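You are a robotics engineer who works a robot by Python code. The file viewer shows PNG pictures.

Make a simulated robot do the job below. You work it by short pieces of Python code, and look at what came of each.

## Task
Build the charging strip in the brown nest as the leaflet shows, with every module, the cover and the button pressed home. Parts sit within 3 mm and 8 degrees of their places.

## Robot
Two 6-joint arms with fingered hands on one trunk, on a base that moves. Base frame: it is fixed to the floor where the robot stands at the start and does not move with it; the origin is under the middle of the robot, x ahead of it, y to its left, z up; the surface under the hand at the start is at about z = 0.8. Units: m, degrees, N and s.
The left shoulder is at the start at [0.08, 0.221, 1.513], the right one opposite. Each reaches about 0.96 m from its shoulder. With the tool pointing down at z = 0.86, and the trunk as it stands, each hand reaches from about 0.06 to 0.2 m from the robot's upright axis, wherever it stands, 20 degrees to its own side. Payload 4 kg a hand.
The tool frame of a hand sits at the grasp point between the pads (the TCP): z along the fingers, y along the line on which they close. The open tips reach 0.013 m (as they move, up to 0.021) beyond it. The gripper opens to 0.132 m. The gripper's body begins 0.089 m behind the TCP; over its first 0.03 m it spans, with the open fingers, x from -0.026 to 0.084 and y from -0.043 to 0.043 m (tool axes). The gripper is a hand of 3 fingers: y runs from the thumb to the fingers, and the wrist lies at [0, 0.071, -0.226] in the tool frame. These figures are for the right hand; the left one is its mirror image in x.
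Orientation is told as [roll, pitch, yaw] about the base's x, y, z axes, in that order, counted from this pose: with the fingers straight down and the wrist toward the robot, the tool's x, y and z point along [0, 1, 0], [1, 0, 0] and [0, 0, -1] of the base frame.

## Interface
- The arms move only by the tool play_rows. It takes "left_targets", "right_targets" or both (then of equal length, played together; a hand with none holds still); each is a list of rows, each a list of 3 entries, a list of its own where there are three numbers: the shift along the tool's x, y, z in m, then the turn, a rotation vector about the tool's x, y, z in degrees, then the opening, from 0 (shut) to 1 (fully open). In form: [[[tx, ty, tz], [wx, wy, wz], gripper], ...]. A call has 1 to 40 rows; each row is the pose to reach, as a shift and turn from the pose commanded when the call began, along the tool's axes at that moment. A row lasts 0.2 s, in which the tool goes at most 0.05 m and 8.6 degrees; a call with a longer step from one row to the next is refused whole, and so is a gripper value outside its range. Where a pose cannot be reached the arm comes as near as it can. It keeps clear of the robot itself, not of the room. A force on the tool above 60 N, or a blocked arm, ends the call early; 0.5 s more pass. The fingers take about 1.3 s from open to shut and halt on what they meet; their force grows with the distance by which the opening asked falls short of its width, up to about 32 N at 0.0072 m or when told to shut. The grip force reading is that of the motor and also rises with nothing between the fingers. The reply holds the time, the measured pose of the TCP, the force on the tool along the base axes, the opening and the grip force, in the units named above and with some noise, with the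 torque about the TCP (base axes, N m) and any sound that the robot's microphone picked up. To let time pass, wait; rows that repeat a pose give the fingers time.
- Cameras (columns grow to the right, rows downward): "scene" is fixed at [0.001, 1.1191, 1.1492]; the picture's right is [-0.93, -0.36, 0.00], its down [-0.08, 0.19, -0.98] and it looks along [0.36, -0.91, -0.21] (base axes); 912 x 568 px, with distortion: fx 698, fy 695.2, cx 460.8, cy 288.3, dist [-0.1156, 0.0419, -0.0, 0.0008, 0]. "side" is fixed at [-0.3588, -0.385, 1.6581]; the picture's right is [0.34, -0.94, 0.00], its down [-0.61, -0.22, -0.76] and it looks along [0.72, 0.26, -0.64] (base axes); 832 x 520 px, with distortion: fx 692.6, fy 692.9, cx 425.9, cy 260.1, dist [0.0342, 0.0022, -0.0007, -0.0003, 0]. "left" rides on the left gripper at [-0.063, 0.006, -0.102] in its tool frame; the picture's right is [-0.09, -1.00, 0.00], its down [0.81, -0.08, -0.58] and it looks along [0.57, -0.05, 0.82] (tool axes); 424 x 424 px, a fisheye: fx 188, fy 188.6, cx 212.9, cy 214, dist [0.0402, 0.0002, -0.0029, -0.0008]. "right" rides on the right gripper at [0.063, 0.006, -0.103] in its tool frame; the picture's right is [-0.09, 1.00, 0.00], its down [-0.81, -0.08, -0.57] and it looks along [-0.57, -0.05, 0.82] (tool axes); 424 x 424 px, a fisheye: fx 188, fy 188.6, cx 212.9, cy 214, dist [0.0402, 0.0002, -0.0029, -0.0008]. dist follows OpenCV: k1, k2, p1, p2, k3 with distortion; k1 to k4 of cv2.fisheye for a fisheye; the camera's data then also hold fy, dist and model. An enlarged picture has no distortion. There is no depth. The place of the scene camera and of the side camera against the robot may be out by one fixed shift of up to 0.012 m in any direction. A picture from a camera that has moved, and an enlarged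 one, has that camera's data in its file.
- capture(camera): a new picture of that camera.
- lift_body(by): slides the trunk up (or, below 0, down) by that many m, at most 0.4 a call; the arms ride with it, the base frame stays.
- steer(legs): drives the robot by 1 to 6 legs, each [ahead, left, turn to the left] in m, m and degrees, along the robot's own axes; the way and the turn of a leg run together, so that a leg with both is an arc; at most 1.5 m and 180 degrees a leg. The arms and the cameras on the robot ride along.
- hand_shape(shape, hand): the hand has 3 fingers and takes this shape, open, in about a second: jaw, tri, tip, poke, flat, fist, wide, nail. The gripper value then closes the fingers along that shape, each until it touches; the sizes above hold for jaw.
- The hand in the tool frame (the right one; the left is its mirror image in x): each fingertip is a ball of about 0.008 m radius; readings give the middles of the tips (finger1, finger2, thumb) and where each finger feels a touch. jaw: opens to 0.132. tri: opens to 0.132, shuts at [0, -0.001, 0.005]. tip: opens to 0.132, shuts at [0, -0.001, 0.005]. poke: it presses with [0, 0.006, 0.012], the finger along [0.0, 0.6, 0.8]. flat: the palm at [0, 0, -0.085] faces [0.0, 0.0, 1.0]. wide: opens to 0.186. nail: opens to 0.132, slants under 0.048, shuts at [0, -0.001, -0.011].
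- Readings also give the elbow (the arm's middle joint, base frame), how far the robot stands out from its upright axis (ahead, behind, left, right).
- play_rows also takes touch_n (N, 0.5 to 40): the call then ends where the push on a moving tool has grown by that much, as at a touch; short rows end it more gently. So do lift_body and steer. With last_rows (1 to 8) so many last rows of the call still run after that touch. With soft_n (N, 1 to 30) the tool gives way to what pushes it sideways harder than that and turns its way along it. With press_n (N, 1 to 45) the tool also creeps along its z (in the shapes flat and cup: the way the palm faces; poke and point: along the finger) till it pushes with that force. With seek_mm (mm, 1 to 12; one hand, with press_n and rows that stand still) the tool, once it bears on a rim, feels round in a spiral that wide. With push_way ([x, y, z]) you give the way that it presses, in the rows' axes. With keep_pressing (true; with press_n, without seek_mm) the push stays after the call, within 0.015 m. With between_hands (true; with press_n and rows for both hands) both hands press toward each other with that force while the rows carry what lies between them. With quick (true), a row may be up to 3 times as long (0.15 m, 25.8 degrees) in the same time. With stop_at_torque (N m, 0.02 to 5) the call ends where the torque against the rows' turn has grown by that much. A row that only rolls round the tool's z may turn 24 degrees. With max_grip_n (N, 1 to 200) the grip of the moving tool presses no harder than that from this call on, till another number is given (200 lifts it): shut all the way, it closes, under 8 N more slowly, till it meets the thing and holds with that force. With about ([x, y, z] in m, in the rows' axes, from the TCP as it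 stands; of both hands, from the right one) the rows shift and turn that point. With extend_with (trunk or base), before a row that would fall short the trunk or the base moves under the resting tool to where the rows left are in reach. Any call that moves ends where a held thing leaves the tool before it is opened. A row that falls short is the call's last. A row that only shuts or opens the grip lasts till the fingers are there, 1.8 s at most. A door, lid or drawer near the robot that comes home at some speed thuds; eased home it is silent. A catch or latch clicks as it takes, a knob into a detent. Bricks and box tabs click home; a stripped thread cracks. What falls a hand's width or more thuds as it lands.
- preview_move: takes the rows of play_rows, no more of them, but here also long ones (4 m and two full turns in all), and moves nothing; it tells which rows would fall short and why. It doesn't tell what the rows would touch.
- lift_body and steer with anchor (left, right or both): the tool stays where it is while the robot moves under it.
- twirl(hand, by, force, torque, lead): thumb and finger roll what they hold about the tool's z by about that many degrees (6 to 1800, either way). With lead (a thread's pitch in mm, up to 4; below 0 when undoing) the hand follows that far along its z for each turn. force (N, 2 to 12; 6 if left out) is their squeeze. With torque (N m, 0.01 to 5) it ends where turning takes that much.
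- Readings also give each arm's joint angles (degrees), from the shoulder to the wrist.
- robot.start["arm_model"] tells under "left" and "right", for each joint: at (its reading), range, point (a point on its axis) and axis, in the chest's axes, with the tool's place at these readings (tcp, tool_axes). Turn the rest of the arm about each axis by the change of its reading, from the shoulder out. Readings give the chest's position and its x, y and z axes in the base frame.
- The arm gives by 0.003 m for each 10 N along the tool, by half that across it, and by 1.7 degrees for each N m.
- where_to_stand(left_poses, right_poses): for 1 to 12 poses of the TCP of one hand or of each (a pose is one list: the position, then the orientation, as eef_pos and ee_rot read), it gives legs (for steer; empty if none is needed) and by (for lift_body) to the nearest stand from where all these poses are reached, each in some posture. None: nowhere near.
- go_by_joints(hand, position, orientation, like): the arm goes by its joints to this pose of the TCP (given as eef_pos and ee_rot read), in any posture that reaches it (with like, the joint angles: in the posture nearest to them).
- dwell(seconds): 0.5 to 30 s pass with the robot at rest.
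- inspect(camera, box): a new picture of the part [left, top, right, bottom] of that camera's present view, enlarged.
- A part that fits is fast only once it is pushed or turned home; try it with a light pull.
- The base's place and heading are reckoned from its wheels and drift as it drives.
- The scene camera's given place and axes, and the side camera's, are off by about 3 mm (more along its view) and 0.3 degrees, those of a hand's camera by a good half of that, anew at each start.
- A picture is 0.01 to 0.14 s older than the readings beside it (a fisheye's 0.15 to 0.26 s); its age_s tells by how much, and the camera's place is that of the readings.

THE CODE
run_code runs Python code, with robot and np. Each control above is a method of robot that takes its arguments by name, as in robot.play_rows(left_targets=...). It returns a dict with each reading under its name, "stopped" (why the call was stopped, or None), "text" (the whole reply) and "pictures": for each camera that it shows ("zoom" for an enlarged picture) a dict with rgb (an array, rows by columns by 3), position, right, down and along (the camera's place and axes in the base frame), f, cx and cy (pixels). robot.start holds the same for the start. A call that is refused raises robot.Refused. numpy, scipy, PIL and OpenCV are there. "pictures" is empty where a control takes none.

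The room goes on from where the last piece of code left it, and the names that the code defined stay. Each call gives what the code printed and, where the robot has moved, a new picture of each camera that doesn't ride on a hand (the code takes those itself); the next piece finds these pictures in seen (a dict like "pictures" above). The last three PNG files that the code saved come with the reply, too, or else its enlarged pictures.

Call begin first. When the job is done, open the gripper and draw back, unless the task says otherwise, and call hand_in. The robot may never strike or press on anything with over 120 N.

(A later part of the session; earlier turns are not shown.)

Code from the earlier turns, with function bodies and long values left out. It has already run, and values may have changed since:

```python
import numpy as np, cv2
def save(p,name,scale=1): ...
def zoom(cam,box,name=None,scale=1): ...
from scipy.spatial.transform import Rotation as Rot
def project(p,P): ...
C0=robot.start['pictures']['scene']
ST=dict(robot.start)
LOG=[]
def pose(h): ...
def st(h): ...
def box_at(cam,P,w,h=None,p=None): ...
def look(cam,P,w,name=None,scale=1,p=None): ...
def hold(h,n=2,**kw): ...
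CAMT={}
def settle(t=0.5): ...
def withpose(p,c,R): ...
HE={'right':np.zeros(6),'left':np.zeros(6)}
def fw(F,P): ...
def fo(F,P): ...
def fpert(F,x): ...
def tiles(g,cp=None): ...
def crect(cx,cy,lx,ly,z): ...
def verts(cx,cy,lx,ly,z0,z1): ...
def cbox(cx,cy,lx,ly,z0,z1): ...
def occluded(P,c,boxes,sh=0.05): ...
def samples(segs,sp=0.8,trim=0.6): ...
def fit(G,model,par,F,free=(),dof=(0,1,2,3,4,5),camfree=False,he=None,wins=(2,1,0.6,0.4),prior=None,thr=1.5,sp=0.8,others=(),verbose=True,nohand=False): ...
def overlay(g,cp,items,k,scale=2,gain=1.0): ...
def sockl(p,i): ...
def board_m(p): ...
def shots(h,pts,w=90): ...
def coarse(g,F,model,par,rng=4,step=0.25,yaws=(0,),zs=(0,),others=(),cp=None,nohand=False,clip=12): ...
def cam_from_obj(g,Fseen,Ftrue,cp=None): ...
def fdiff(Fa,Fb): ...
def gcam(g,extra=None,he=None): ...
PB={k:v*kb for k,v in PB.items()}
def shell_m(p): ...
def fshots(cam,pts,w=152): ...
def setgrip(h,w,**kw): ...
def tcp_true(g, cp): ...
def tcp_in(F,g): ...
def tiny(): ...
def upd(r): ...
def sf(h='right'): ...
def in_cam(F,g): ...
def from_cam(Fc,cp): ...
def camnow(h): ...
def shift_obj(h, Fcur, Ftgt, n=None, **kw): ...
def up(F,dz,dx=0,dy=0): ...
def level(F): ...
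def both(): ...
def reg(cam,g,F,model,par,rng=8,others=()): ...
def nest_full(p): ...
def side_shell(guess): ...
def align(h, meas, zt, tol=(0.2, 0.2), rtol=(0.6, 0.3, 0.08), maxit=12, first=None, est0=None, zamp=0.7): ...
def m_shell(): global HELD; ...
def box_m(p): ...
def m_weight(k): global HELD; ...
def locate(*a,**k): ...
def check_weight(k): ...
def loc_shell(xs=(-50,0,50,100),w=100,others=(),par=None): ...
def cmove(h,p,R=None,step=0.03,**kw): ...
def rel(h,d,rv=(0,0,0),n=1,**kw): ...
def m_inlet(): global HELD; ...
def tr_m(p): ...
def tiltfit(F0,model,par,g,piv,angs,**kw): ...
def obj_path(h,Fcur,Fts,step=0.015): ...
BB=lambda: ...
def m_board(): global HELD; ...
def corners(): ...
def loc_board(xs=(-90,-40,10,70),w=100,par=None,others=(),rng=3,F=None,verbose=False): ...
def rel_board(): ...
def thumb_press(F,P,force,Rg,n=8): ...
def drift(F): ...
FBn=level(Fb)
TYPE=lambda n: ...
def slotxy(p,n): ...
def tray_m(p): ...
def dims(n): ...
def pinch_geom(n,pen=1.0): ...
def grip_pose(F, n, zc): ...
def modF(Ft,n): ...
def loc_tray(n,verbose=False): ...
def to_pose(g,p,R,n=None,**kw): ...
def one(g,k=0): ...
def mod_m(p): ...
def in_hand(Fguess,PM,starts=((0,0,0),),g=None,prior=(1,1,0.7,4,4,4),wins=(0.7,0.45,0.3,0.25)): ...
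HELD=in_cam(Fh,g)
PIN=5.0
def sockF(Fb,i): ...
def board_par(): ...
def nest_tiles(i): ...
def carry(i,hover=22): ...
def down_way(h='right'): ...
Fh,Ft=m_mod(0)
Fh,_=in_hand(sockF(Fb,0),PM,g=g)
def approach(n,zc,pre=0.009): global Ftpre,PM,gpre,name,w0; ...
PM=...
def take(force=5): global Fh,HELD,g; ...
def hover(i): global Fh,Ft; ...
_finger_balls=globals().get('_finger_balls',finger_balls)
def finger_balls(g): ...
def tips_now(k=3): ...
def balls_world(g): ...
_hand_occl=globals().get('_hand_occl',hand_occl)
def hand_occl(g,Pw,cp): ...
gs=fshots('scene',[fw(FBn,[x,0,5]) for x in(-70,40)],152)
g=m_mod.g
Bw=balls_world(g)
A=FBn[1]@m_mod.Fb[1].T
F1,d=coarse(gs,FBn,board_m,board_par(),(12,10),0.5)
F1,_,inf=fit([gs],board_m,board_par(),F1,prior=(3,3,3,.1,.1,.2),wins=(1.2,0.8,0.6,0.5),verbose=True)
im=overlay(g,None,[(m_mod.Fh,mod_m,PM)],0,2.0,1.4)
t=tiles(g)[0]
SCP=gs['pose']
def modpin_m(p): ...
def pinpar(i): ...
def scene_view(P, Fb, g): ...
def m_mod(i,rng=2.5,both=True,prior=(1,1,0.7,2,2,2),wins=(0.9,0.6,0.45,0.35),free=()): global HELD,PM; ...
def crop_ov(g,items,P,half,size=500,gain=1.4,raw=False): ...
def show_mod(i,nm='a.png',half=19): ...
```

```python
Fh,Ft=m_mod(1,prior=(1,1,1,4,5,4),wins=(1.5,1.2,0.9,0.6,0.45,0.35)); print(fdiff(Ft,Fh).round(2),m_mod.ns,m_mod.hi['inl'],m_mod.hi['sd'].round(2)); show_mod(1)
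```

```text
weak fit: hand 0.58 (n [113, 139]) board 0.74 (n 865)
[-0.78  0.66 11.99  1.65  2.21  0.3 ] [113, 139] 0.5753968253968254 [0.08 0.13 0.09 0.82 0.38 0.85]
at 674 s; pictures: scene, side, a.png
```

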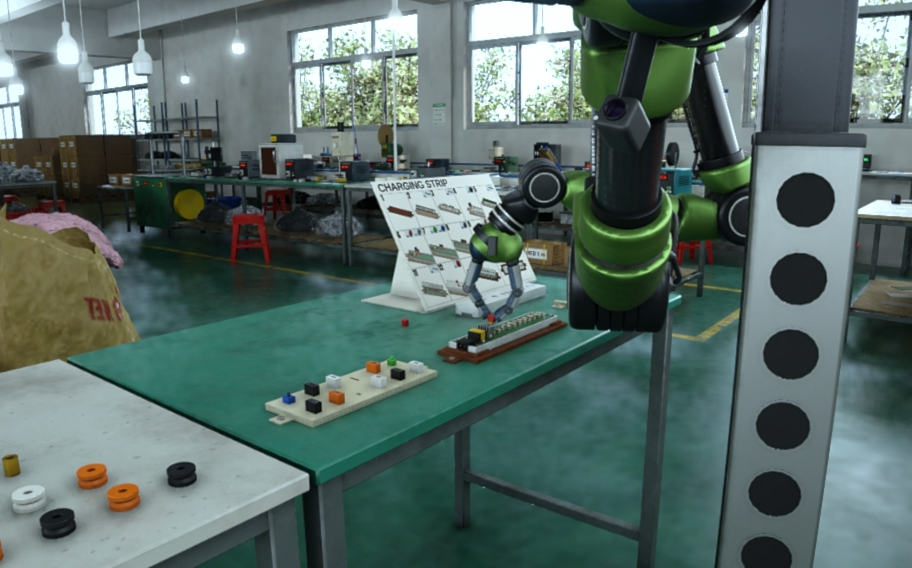

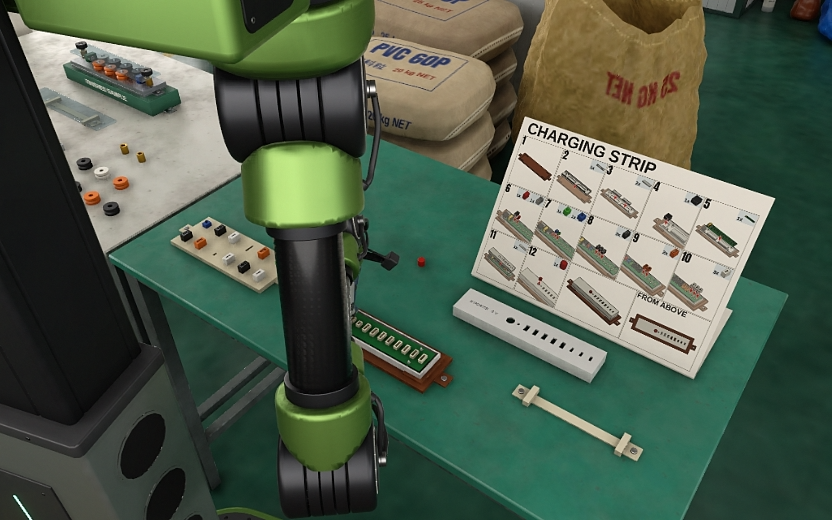

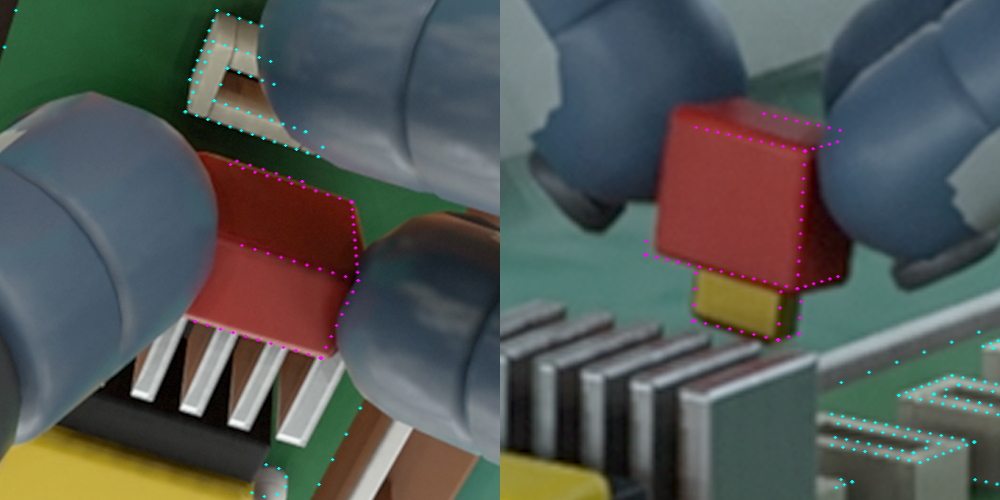

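```python
def scene_view(P,Fb,g):
    Pn=fw(FBn,fo(Fb,P)); z=zoom('scene',box_at('scene',Pn,152,p=withpose(C0,*SCP)))
    gs=dict(h='scene',f=C0,z=[z]); gs['pose']=cam_from_obj(gs,FBn,Fb,cp=SCP); B=balls_world(g); B[48:72,3]-=0.002; B[:48,3]-=0.0005; gs['balls']=B; return gs
def mstart(G,par,Fh,oth,free=(),prior=(1,1,1,4,4,3),starts=[(r_,p_) for r_ in(-3,0,3) for p_ in(-3,0,3)],wins=(1.0,0.7,0.5,0.4,0.35)):
    out=[]
    for r_,p_ in starts:
        Rr=Rot.from_euler('xy',[r_,p_],degrees=True).as_matrix(); pv=np.array([0,0,par['h']/2]); Fq=(fw(Fh,pv-Rr@pv),Fh[1]@Rr)
        F1,p1,inf=fit(G,modpin_m,par,Fq,free=free,prior=prior,wins=wins,sp=0.4,others=oth,verbose=False); out.append((inf['n']*inf['inl']/(1+5*inf['med']),F1,p1,inf))
    return sorted(out,key=lambda a:-a[0])
G=m_mod.G; G[1]['balls'][48:72,3]-=0.002; G[1]['balls'][:48,3]-=0.0005
oth=[(m_mod.Fb,board_m(board_par())[1])]
for free in((),('a','b','h','pa','pb','pl')):
    out=mstart(G,dict(pinpar(1),**PM),m_mod.Fh,oth,free)
    for sc,F1,p1,inf in out[:5]: print(round(sc),inf['n'],round(inf['inl'],2),fdiff(Ft,up(F1,-PIN)).round(2),{k:round(float(v),2) for k,v in p1.items()})
sc,F1,p1,inf=out[0]
items=[(F1,modpin_m,p1),(m_mod.Fb,board_m,board_par())]
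save(np.hstack([crop_ov(g,items,fw(F1,[0,0,z]),15,600) for g,z in zip(G,(5,3))]),'a.png')
```

```text
163 278 0.76 [-0.51  1.   12.33  5.95  2.1  -2.73] {'pa': 2.8, 'pb': 7.83, 'pl': 5.0, 'a': 7.57, 'b': 14.0, 'h': 10.67}
161 279 0.74 [-0.55  0.99 12.32  5.96  2.26 -2.74] {'pa': 2.8, 'pb': 7.83, 'pl': 5.0, 'a': 7.57, 'b': 14.0, 'h': 10.67}
161 278 0.75 [-0.53  0.99 12.32  5.95  2.18 -2.73] {'pa': 2.8, 'pb': 7.83, 'pl': 5.0, 'a': 7.57, 'b': 14.0, 'h': 10.67}
100 284 0.56 [-0.64  0.81 12.14  2.37  2.04 -0.23] {'pa': 2.8, 'pb': 7.83, 'pl': 5.0, 'a': 7.57, 'b': 14.0, 'h': 10.67}
100 282 0.55 [-0.7   0.79 12.1   2.3   2.2  -0.09] {'pa': 2.8, 'pb': 7.83, 'pl': 5.0, 'a': 7.57, 'b': 14.0, 'h': 10.67}
188 282 0.83 [-0.58  0.82 11.66  5.54  2.25 -2.93] {'pa': 2.68, 'pb': 7.55, 'pl': 4.35, 'a': 7.55, 'b': 13.62, 'h': 11.37}
182 280 0.82 [-0.55  1.01 11.69  5.55  2.17 -2.94] {'pa': 2.66, 'pb': 7.95, 'pl': 4.36, 'a': 7.56, 'b': 13.99, 'h': 11.35}
179 280 0.81 [-0.6   0.87 11.65  5.61  2.38 -2.93] {'pa': 2.76, 'pb': 7.7, 'pl': 4.32, 'a': 7.55, 'b': 13.69, 'h': 11.39}
164 292 0.72 [-0.63  0.96 11.64  4.31  2.85 -2.37] {'pa': 2.79, 'pb': 7.93, 'pl': 4.29, 'a': 7.47, 'b': 14.19, 'h': 11.57}
156 292 0.71 [-0.69  0.96 11.59  3.65  3.29 -1.99] {'pa': 2.86, 'pb': 7.92, 'pl': 4.26, 'a': 7.43, 'b': 14.35, 'h': 11.72}
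at 674 s; pictures: a.png
```

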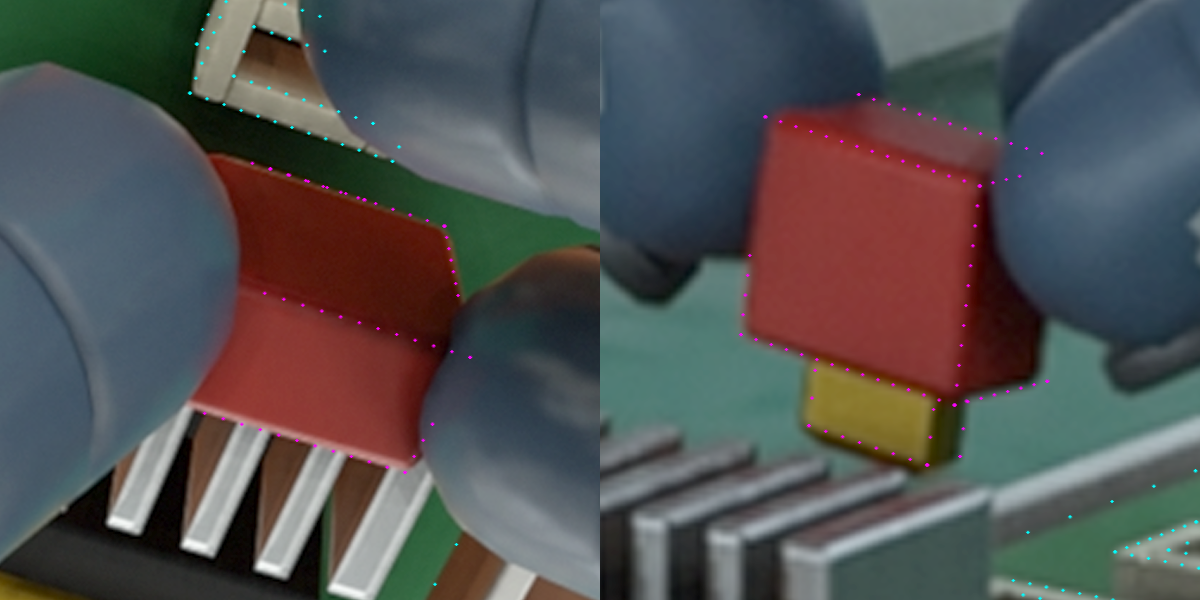

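```python
def pinpar(i): return dict(pa=2.8,pb=sockl(PB,i)-2*PB['wl']-0.55,pl=4.5)
PIN=4.5
PM=dict(a=7.56,b=13.85,h=11.3); HELD=in_cam(F1,m_mod.g)
shift_obj('right',up(F1,-PIN),up(Ft,10))
def m_multi(i,free=(),starts=[(r_,p_) for r_ in(-3,0,3) for p_ in(-2,0,2)],show=4):
    global HELD,PM
    Fh,Ft=m_mod(i); G=m_mod.G; oth=[(m_mod.Fb,board_m(board_par())[1])]
    out=mstart(G,dict(pinpar(i),**PM),m_mod.Fh,oth,free,starts=starts)
    for sc,F1,p1,inf in out[:show]: print('   ',round(sc),inf['n'],round(inf['inl'],2),fdiff(Ft,up(F1,-PIN)).round(2),{k:round(float(p1[k]),2) for k in free})
    sc,F1,p1,inf=out[0]; m_mod.Fh=F1; HELD=in_cam(F1,m_mod.g); PM.update({k:p1[k] for k in free if k in PM}); return up(F1,-PIN),Ft
Fh,Ft=m_multi(1); show_mod(1,half=17); st('right')
```

```text
132 264 0.72 [ 0.51  0.31 10.04 -0.98 -1.82 -0.51] {}
    132 266 0.71 [ 0.51  0.32 10.04 -0.93 -1.87 -0.49] {}
    130 259 0.72 [ 0.5   0.29 10.04 -1.05 -1.77 -0.55] {}
    126 258 0.7 [ 0.52  0.47 10.04 -0.17 -1.86 -0.56] {}
right [0.3772 0.0159 0.8568] [-3.2, -4.0, -167.2] F [0.6, 0.2, -0.8] M [-0.01, 0.03, -0.03] op 0.0085 gf 4.9 q [-21.9, -22.9, 0.0, 130.6, -3.0, -71.5, -169.6] ch [0.035, 0.1291, 1.3784]
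at 675 s; pictures: scene, side, a.png
```

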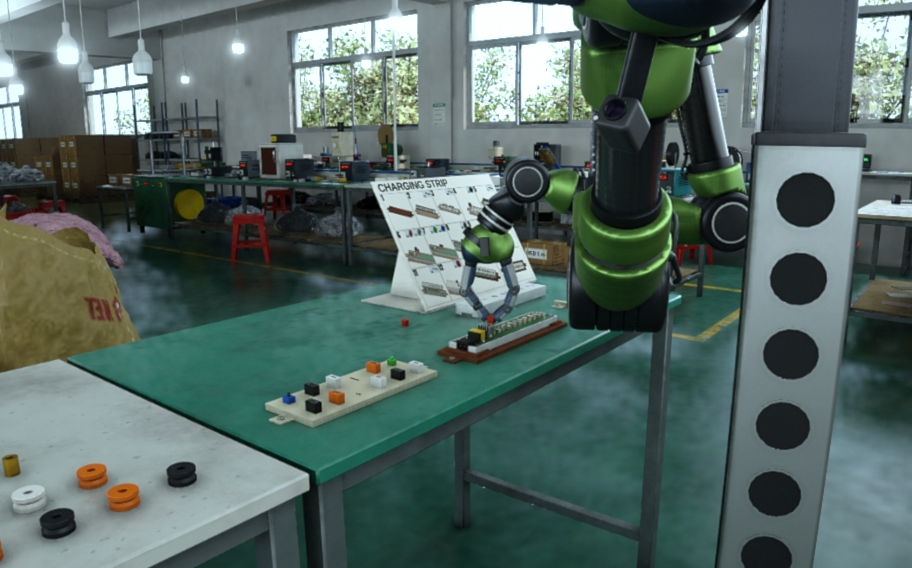

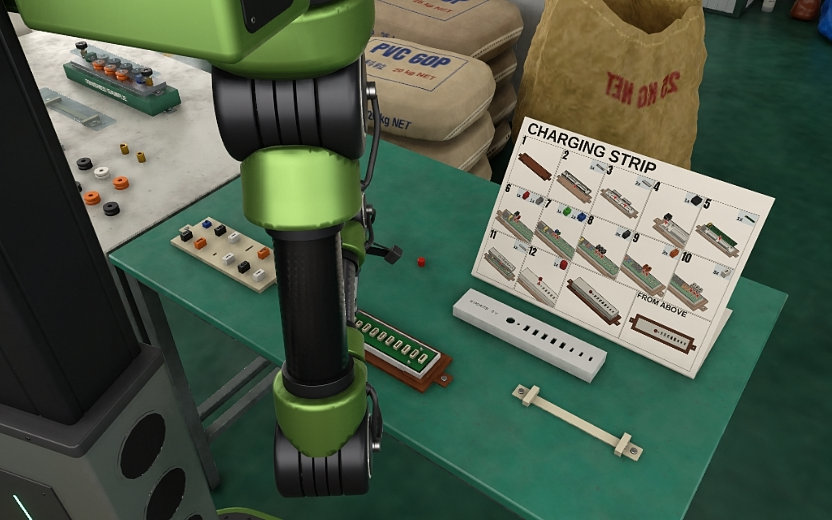

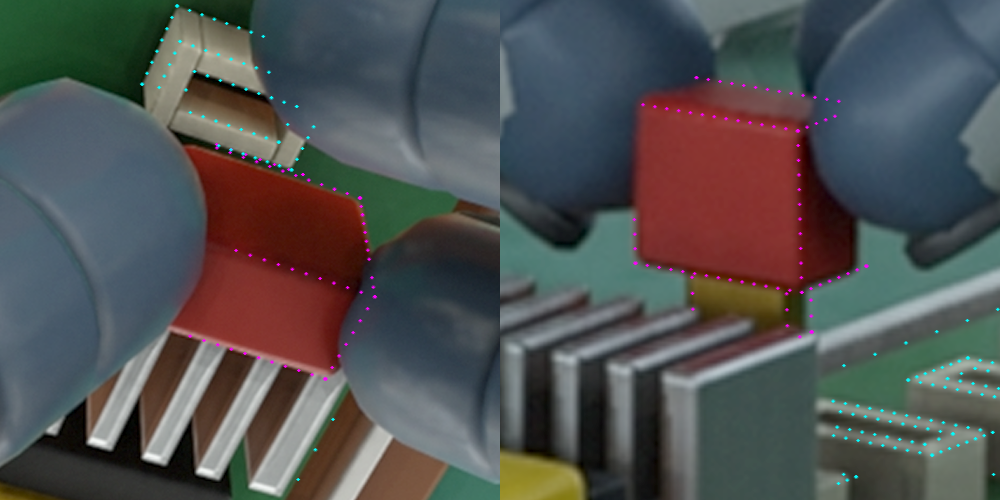

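```python
_gcam=globals().get('_gcam',gcam); HE['scene']=np.zeros(6)
def gcam(g,extra=None,he=None):
    if 'pose' in g and he is not None: return fpert(g['pose'],np.r_[np.array(he[:2])*SLACK/1.5,0,0,0,0])
    return _gcam(g,extra,he)
SLACK=0.12
def mstart(G,par,Fh,oth,free=(),prior=(1,1,1,4,4,3),starts=[(r_,p_) for r_ in(-3,0,3) for p_ in(-3,0,3)],wins=(0.9,0.6,0.45,0.35)):
    out=[]
    for r_,p_ in starts:
        Rr=Rot.from_euler('xyz',[r_,p_,-0.55*r_],degrees=True).as_matrix(); pv=np.array([0,0,par['h']/2]); Fq=(fw(Fh,pv-Rr@pv),Fh[1]@Rr)
        F1,p1,inf=fit(G,modpin_m,par,Fq,free=free,prior=prior,wins=wins,sp=0.4,others=oth,verbose=False,he='scene' if len(G)>1 else None); out.append((inf['n']*inf['inl']/(1+5*inf['med']),F1,p1,inf))
    return sorted(out,key=lambda a:-a[0])
PM=dict(a=7.55,b=13.65,h=10.6); PIN=4.8
def pinpar(i): return dict(pa=2.8,pb=sockl(PB,i)-2*PB['wl']-0.55,pl=PIN)
G=m_mod.G; oth=[(m_mod.Fb,board_m(board_par())[1])]
for SLACK in(0.12,0.5):
    out=mstart(G,dict(pinpar(1),**PM),m_mod.Fh,oth)
    for sc,F1,p1,inf in out[:4]: print(round(sc),inf['n'],round(inf['inl'],2),fdiff(Ft,up(F1,-PIN)).round(2),(inf['x'][-6:-4]*SLACK/1.5).round(2))
sc,F1,p1,inf=out[0]
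items=[(F1,modpin_m,p1),(m_mod.Fb,board_m,board_par())]
save(np.hstack([crop_ov(g,items,fw(F1,[0,0,z]),15,600) for g,z in zip(G,(5,3))]),'a.png')
```

```text
128 230 0.78 [ 0.34  0.05  9.77 -1.15 -2.1  -0.84] [0.02 0.  ]
121 254 0.7 [ 0.52  0.14  9.91 -0.22 -3.72 -0.44] [ 0.04 -0.01]
120 251 0.7 [ 0.5   0.11  9.91 -0.37 -3.52 -0.55] [ 0.03 -0.01]
119 240 0.7 [ 0.49 -0.04  9.87 -1.53 -3.51  0.14] [ 0.02 -0.01]
130 227 0.78 [ 0.24  0.02  9.67 -1.1  -1.45 -0.61] [0.1  0.07]
123 253 0.7 [ 0.56  0.14  9.99 -0.21 -3.63 -0.37] [ 0.1 -0.1]
122 252 0.68 [ 0.55  0.13  9.99 -0.36 -3.46 -0.47] [ 0.1  -0.11]
119 250 0.67 [ 0.7   0.82 10.29  3.28 -3.33 -2.47] [-0.09 -0.04]
at 675 s; pictures: a.png
```

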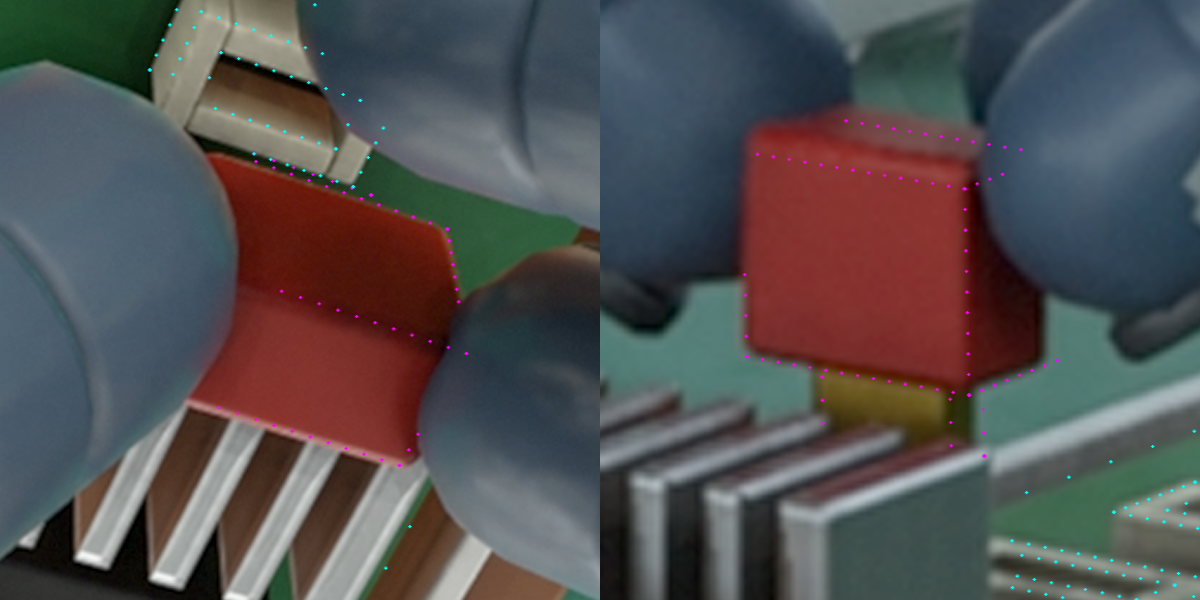

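```python
Fe=up(fpert(Ft,[0.05,0.2,10.0,-0.6,-1.2,-0.6]),PIN); HELD=in_cam(Fe,m_mod.g)
def m_rigid(i):
    settle(0.5); Fh=from_cam(HELD,camnow('right'))
    g=shots('right',[fw(Fh,[0,0,PM['h']/2])],71); g['z']+=shots('right',nest_tiles(i),100)['z']; g['tips']=tips_now()
    Fh=from_cam(HELD,gcam(g))
    Fb,_=locate('right',FBn,board_m,board_par(),None,g=g,rng=2.5,others=[(Fh,[cbox(0,0,PM['a'],PM['b'],-PIN,PM['h']+5)])],prior=(2,2,2,.25,.25,.5),verbose=False)
    if g['inf']['inl']<0.65: print('   weak board fit %.2f'%g['inf']['inl'])
    m_mod.g=g; m_mod.Fb=Fb; m_mod.Fh=Fh; m_mod.G=[one(g)]
    return up(Fh,-PIN),sockF(Fb,i)
def add_scene(): m_mod.G=[one(m_mod.g),scene_view(m_mod.Fh[0],m_mod.Fb,m_mod.g)]
Fh,Ft,ok=align('right',lambda:m_rigid(1),1.6,tol=(0.18,0.18),rtol=(2,2,1.2),maxit=12,zamp=0.0)
print(ok); add_scene(); show_mod(1,half=17); st('right')
```

```text
align 0 [-0.03  0.3  10.07 -0.6  -1.17 -0.62]
  align 1 [ 0.47 -0.34  1.36 -0.61 -1.16 -0.63]
  align 2 [-0.14 -0.41  1.94 -0.59 -1.2  -0.62]
  align 3 [-0.15  0.29  1.37 -0.56 -1.18 -0.62]
  align 4 [-0.24 -0.25  2.   -0.63 -1.2  -0.65]
  align 5 [-0.15  0.36  1.37 -0.56 -1.18 -0.67]
  align 6 [-0.24 -0.19  2.03 -0.51 -1.2  -0.7 ]
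  align 7 [ 0.36 -0.12  1.4  -0.55 -1.16 -0.71]
  align 8 [-0.24 -0.19  1.92 -0.58 -1.22 -0.7 ]
  align 9 [ 0.3  -0.07  1.36 -0.57 -1.17 -0.72]
  align 10 [ 0.4   0.19  2.03 -0.62 -1.21 -0.64]
  align 11 [ 0.11 -0.31  1.42 -0.56 -1.17 -0.62]
False
right [0.3769 0.0163 0.8485] [-3.3, -3.9, -167.2] F [-0.3, -0.4, -0.8] M [-0.01, 0.01, -0.02] op 0.0084 gf 4.6 q [-21.9, -23.2, 0.0, 129.4, -3.0, -70.0, -169.5] ch [0.035, 0.1291, 1.3783]
at 687 s; pictures: scene, side, a.png
```

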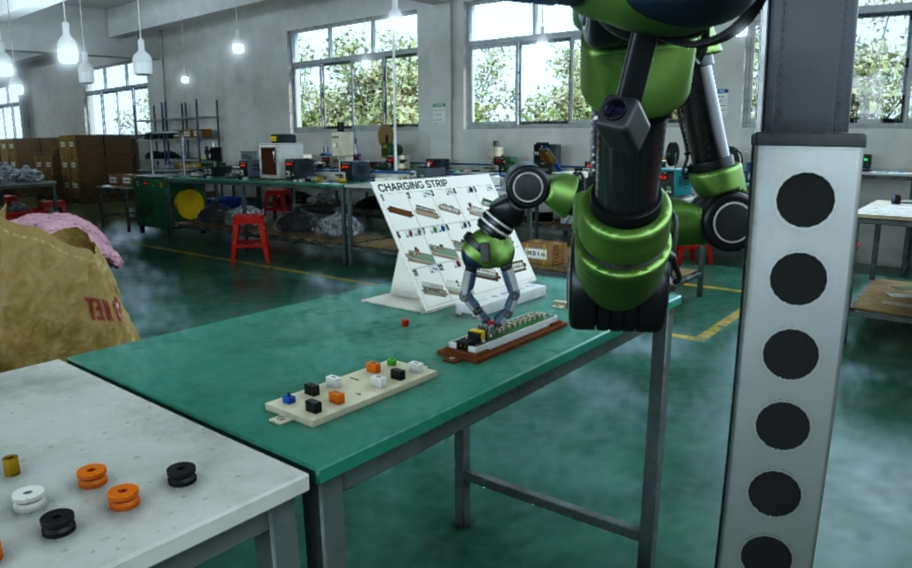

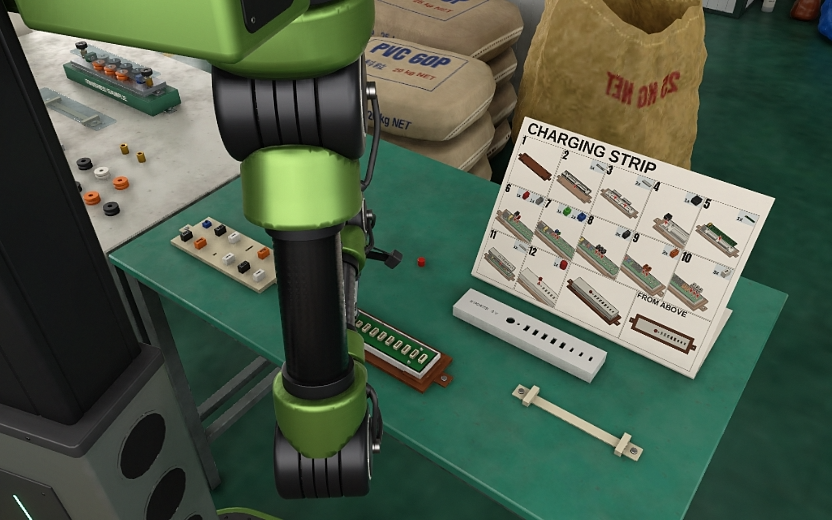

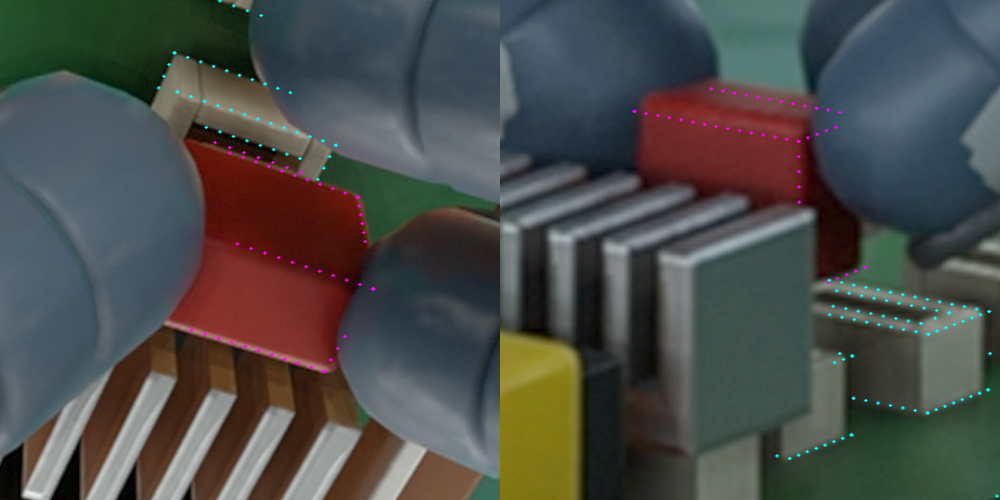

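```python
def trim(Fh,Ft,off=(0,0)):
    # small turn about the TCP that brings the pin tip over the target
    p,R=pose('right'); e=Ft[1]@np.r_[np.array(off)-fdiff(Ft,Fh)[:2],0]*1e-3; L=Fh[0]-p
    w=np.linalg.lstsq(np.array([[0,L[2]],[-L[2],0]]),e[:2],rcond=None)[0]
    rv=np.r_[np.degrees(w),0]; return rv
Fh,Ft=m_rigid(1); d=fdiff(Ft,Fh); print(d.round(2))
if np.linalg.norm(d[:2])>0.15:
    rv=trim(Fh,Ft); print(rv.round(2)); rel('right',[0,0,0],rv)
    Fh,Ft=m_rigid(1); d=fdiff(Ft,Fh); print(d.round(2))
```

```text
[ 0.32  0.15  2.01 -0.55 -1.21 -0.63]
[1.09 0.18 0.  ]
[-0.39 -0.14  2.25 -0.8  -0.13 -0.68]
at 688 s; pictures: scene, side, 1945_zoom.png, 1946_zoom.png, 1947_zoom.png
```

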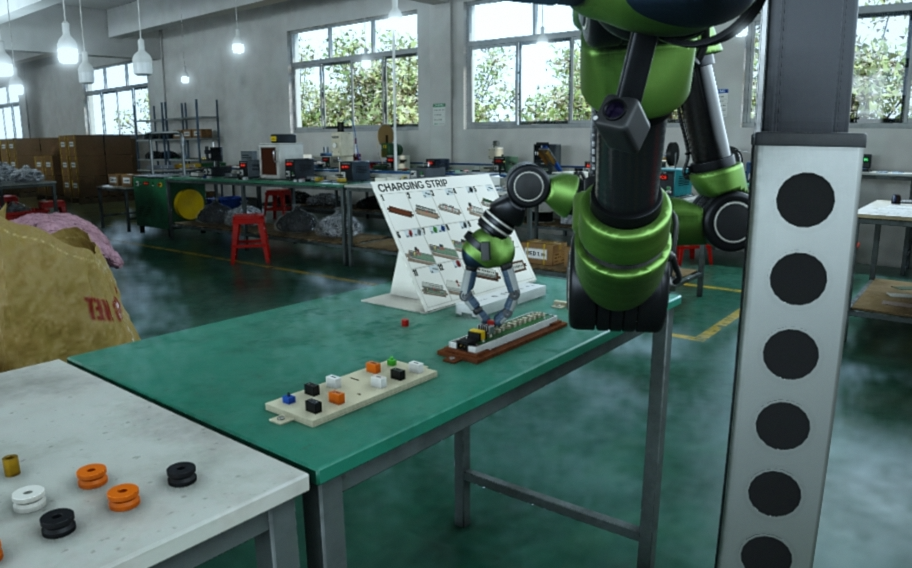

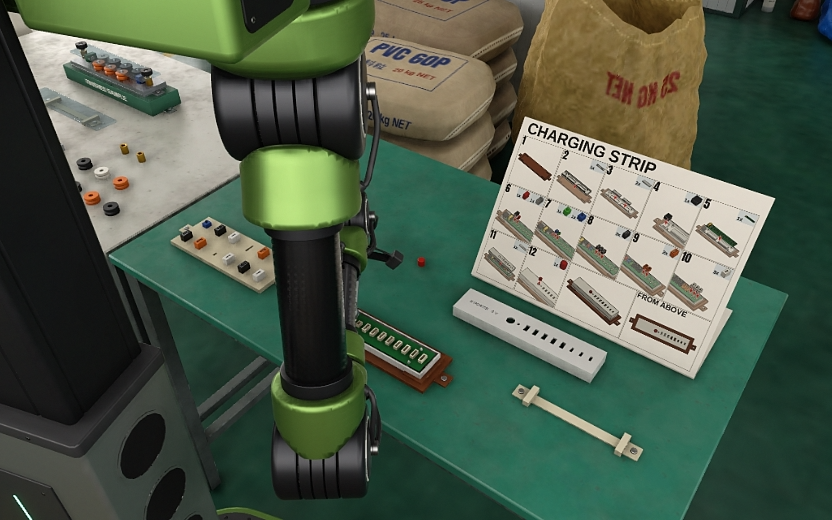

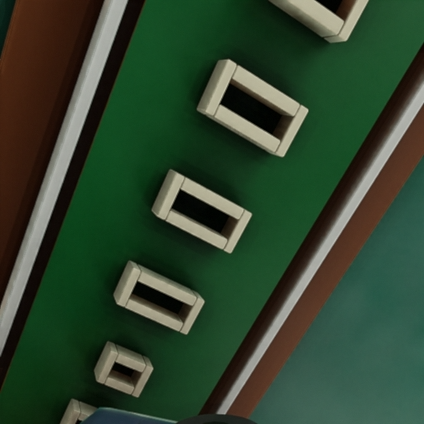

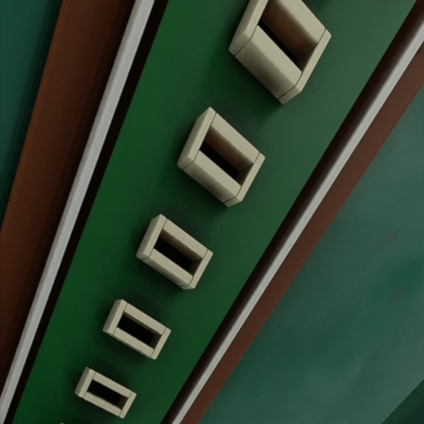

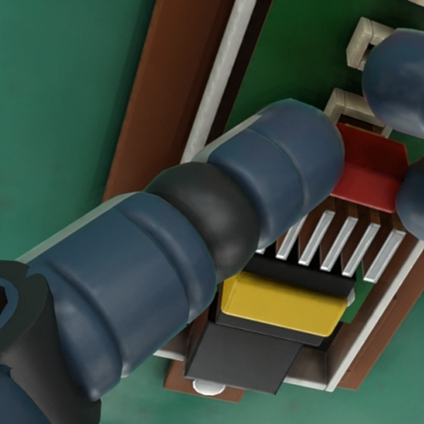

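```python
Fh,Ft,ok=align('right',lambda:m_rigid(1),1.6,tol=(0.25,0.25),rtol=(2.5,2.5,1.2),maxit=12,zamp=0.0)
if ok:
    r=hold('right',8,press_n=2,push_way=down_way()); sf()
    Fh,Ft=m_rigid(1); print('rigid',fdiff(Ft,Fh).round(2))
add_scene(); show_mod(1,half=17)
```

```text
align 0 [-0.37 -0.17  2.21 -0.81 -0.15 -0.7 ]
  align 1 [-0.3   0.43  1.48 -0.84 -0.12 -0.69]
  align 2 [ 0.35  0.31  2.13 -0.79 -0.14 -0.68]
  align 3 [-0.3   0.41  2.19 -0.85 -0.14 -0.68]
  align 4 [ 0.3   0.34  3.01 -0.79 -0.14 -0.69]
  align 5 [ 0.2  -0.26  2.02 -0.85 -0.15 -0.69]
  align 6 [ 0.33 -0.31  0.79 -0.79 -0.11 -0.7 ]
  align 7 [-0.28 -0.31  1.36 -0.8  -0.16 -0.68]
  align 8 [ 0.3  -0.25  0.83 -0.82 -0.12 -0.7 ]
  align 9 [-0.25 -0.25  0.93 -0.83 -0.15 -0.68]
  align 10 [-0.22  0.31  0.49 -0.87 -0.12 -0.68]
  align 11 [ 0.41 -0.02  1.12 -0.76 -0.13 -0.63]
at 700 s; pictures: scene, side, a.png
```

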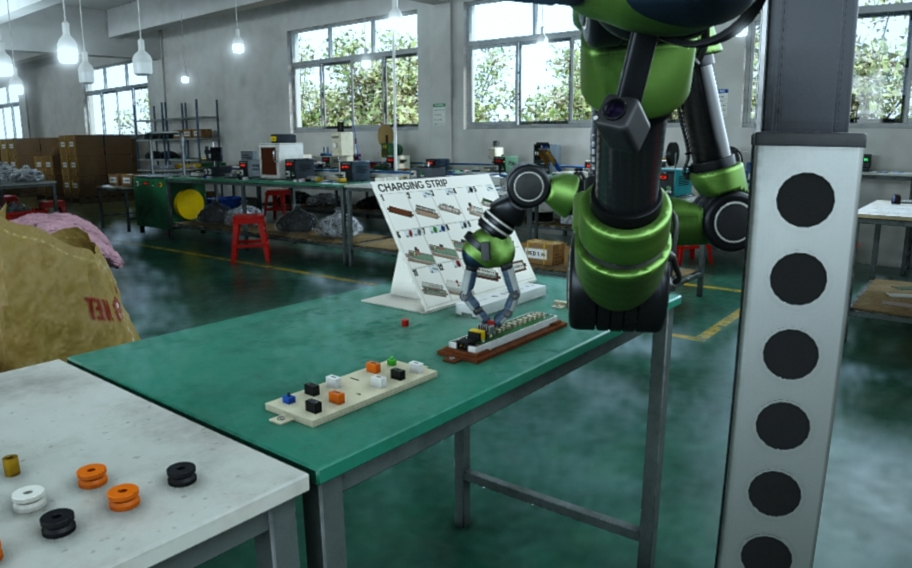

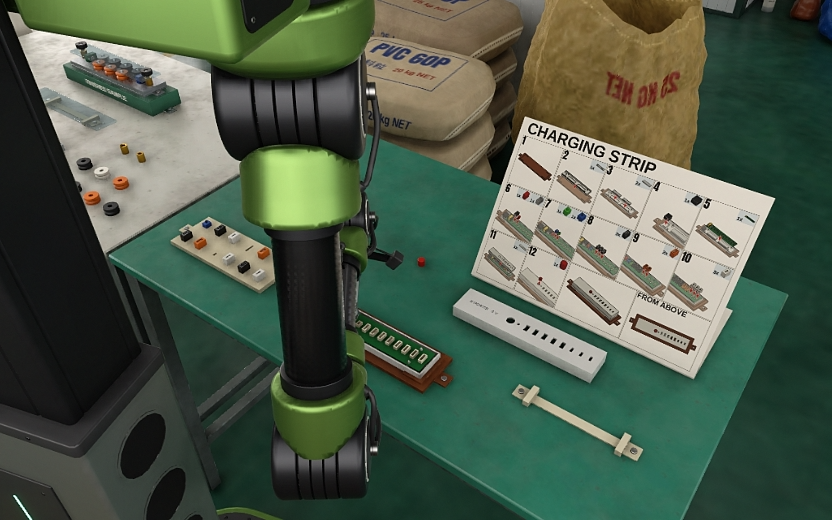

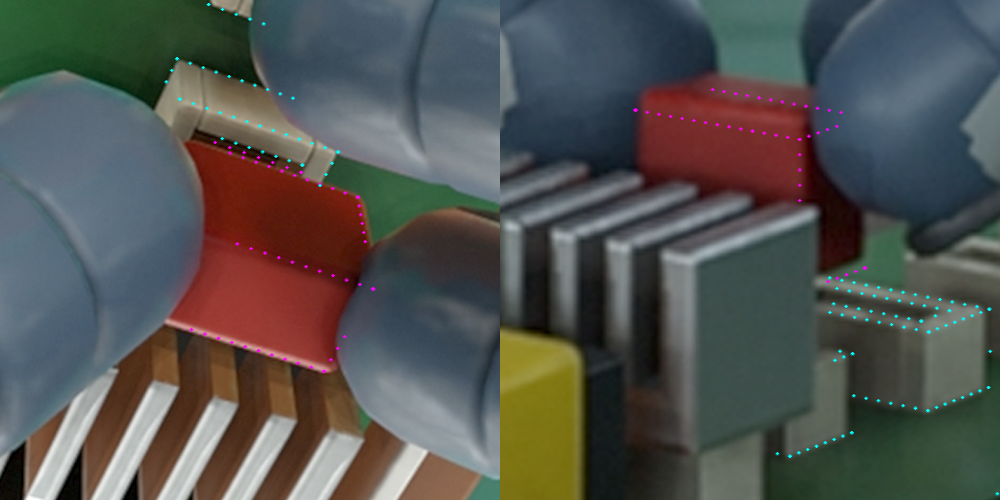

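```python
def align2(meas,zt=2.0,off=(0,0),tol=(0.2,0.2),maxit=16,quiet=False):
    log=[]
    for it in range(maxit):
        Fh,Ft=meas(); d=fdiff(Ft,Fh); e=d[:2]-off; log.append(d[:3].round(2).tolist())
        if (np.abs(e)<=tol).all() and 0.3<d[2]<zt+1.5: 
            print('  aligned',len(log),d.round(2)); 
            if not quiet: print('  ',log)
            return Fh,Ft,True
        dp=np.r_[-e,zt-d[2]]
        if np.linalg.norm(dp)<1.15: dp[2]=(1 if d[2]<zt+0.2 else -1)*np.sqrt(1.15**2-e@e)
        rel('right',Ft[1]@dp*1e-3,n=int(np.ceil(np.linalg.norm(dp)/8)))
    print('  not aligned',log); return Fh,Ft,False
Fh,Ft,ok=align2(lambda:m_rigid(1))
if ok:
    r=hold('right',9,press_n=2,push_way=down_way()); sf()
    Fh,Ft=m_rigid(1); print('rigid',fdiff(Ft,Fh).round(2))
add_scene(); show_mod(1,half=17)
```

```text
aligned 2 [ 0.14 -0.13  1.78 -0.8  -0.13 -0.68]
   [[-0.44, -0.07, 2.61], [0.14, -0.13, 1.78]]
  pos [0.3763 0.0166 0.8469] F [0.3, -0.5, 1.0] M [-0.01, 0.01, -0.01] op 0.0084 gf 5.1 touch [None, [-0.0084, 0.0083, 0.0039], [-0.0033, -0.0042, 0.0036]]
rigid [ 0.15 -0.28  0.88 -0.77 -0.12 -0.72]
at 704 s; pictures: scene, side, a.png
```

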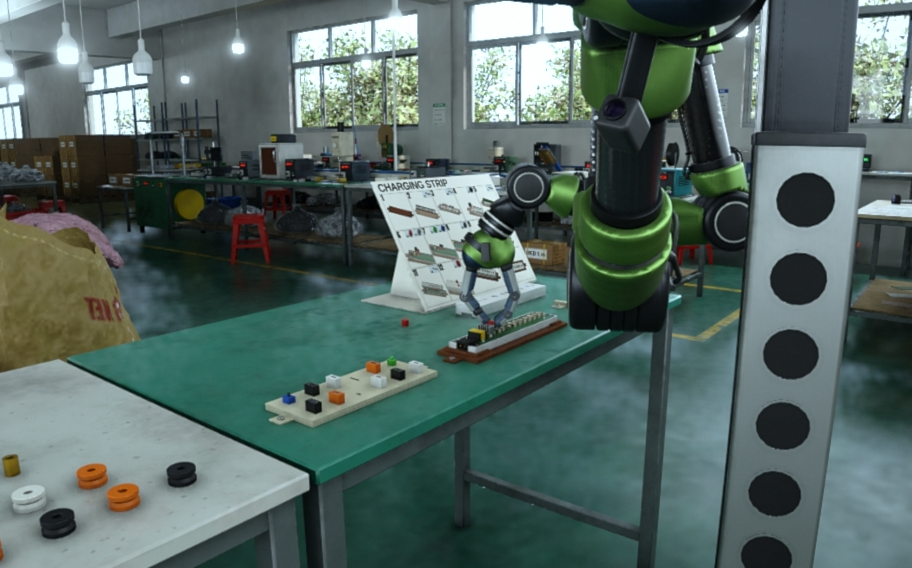

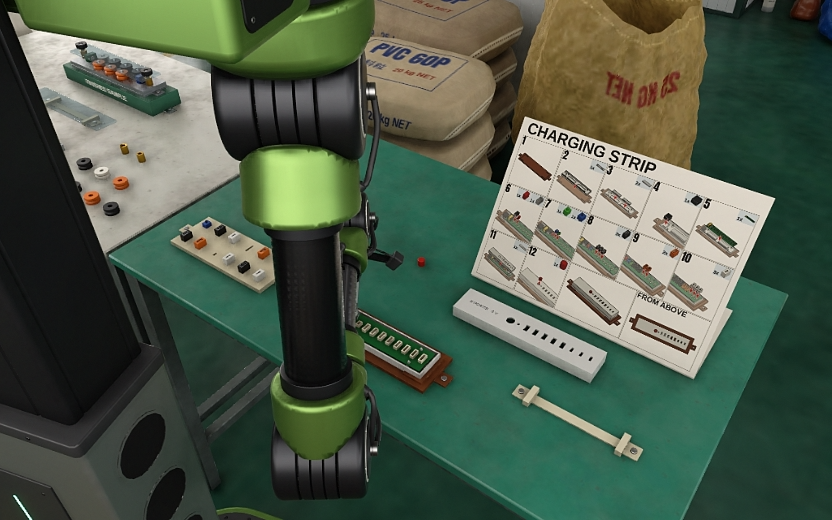

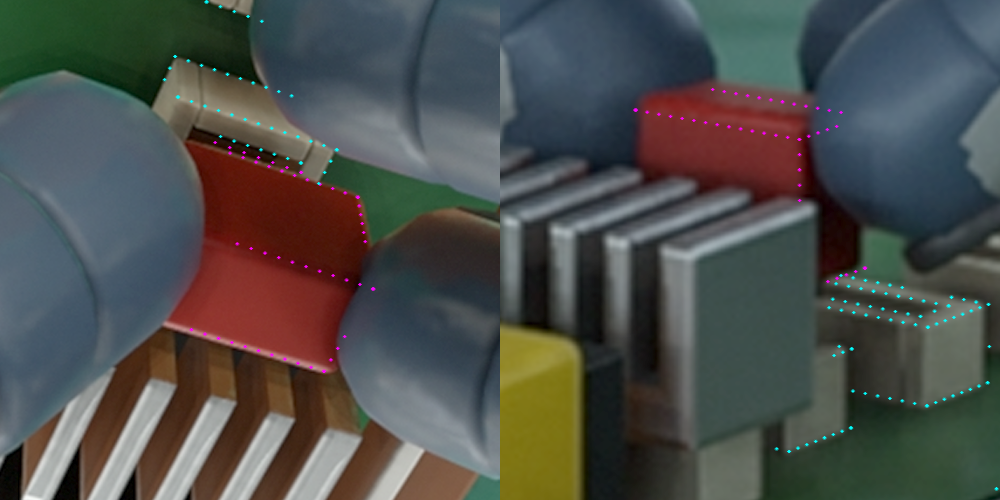

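```python
for l in LOG[-4:]: print(l['time_s'],l['right_eef_pos'],l['right_force'],l.get('right_mean force'),l['right_moment'],l.get('right_touch'))
r=upd(robot.dwell(seconds=2)); print(r['right_force'],r.get('right_mean force'),r['right_moment'],r.get('right_touch'),r['right_fingertips'])
g=m_mod.g; Bw=balls_world(g); Ft=sockF(m_mod.Fb,1)
for j in(0,24,48): print(fo(Ft,Bw[j,:3]).round(1))
z=look('right',fw(m_mod.Fh,[0,6,5]),100); z2=look('scene',sockF(FBn,1)[0]+[0,0,0.008],152,p=withpose(C0,*SCP))
save(np.hstack([cv2.resize((255*(z['rgb']/255)**0.7).astype('uint8'),None,fx=1.5,fy=1.5,interpolation=cv2.INTER_CUBIC),cv2.resize((255*(z2['rgb'][178:390,326:586]/255)**0.7).astype('uint8'),None,fx=3,fy=3,interpolation=cv2.INTER_CUBIC)]),'a.png')
```

```text
701.4 [0.3772, 0.0163, 0.8489] [0.3, 0.2, 1.1] None [0.01, -0.05, -0.04] [None, [-0.0089, 0.0076, 0.0039], [-0.0027, -0.005, 0.0039]]
701.9 [0.3772, 0.0162, 0.8487] [0.0, -0.6, 0.7] [0.12, -0.23, 0.6] [-0.01, -0.01, 0.04] [None, [-0.0086, 0.009, 0.0041], [-0.0029, -0.0046, 0.0035]]
703.9 [0.3763, 0.0166, 0.8469] [0.3, -0.5, 1.0] [-0.13, -0.09, 1.38] [-0.01, 0.01, -0.01] [None, [-0.0084, 0.0083, 0.0039], [-0.0033, -0.0042, 0.0036]]
704.4 [0.3767, 0.0164, 0.8465] [-0.8, -0.6, 2.0] [0.62, -0.03, 1.03] [0.0, -0.02, -0.02] [None, [-0.009, 0.008, 0.0042], [-0.0026, -0.0046, 0.0039]]
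[-0.5, -0.4, 2.0] [-0.33, -0.26, 2.01] [0.01, 0.03, 0.01] [None, [-0.0091, 0.0079, 0.0041], [-0.0029, -0.0048, 0.0039]] [[0.0124, 0.0104, 0.0038], [-0.0119, 0.0128, 0.0051], [-0.0006, -0.0111, 0.004]]
[21.4 -1.8 12.2]
[  1.5 -15.3  14.2]
[ 0.5 11.4 12.7]
at 706 s; pictures: scene, side, a.png
```

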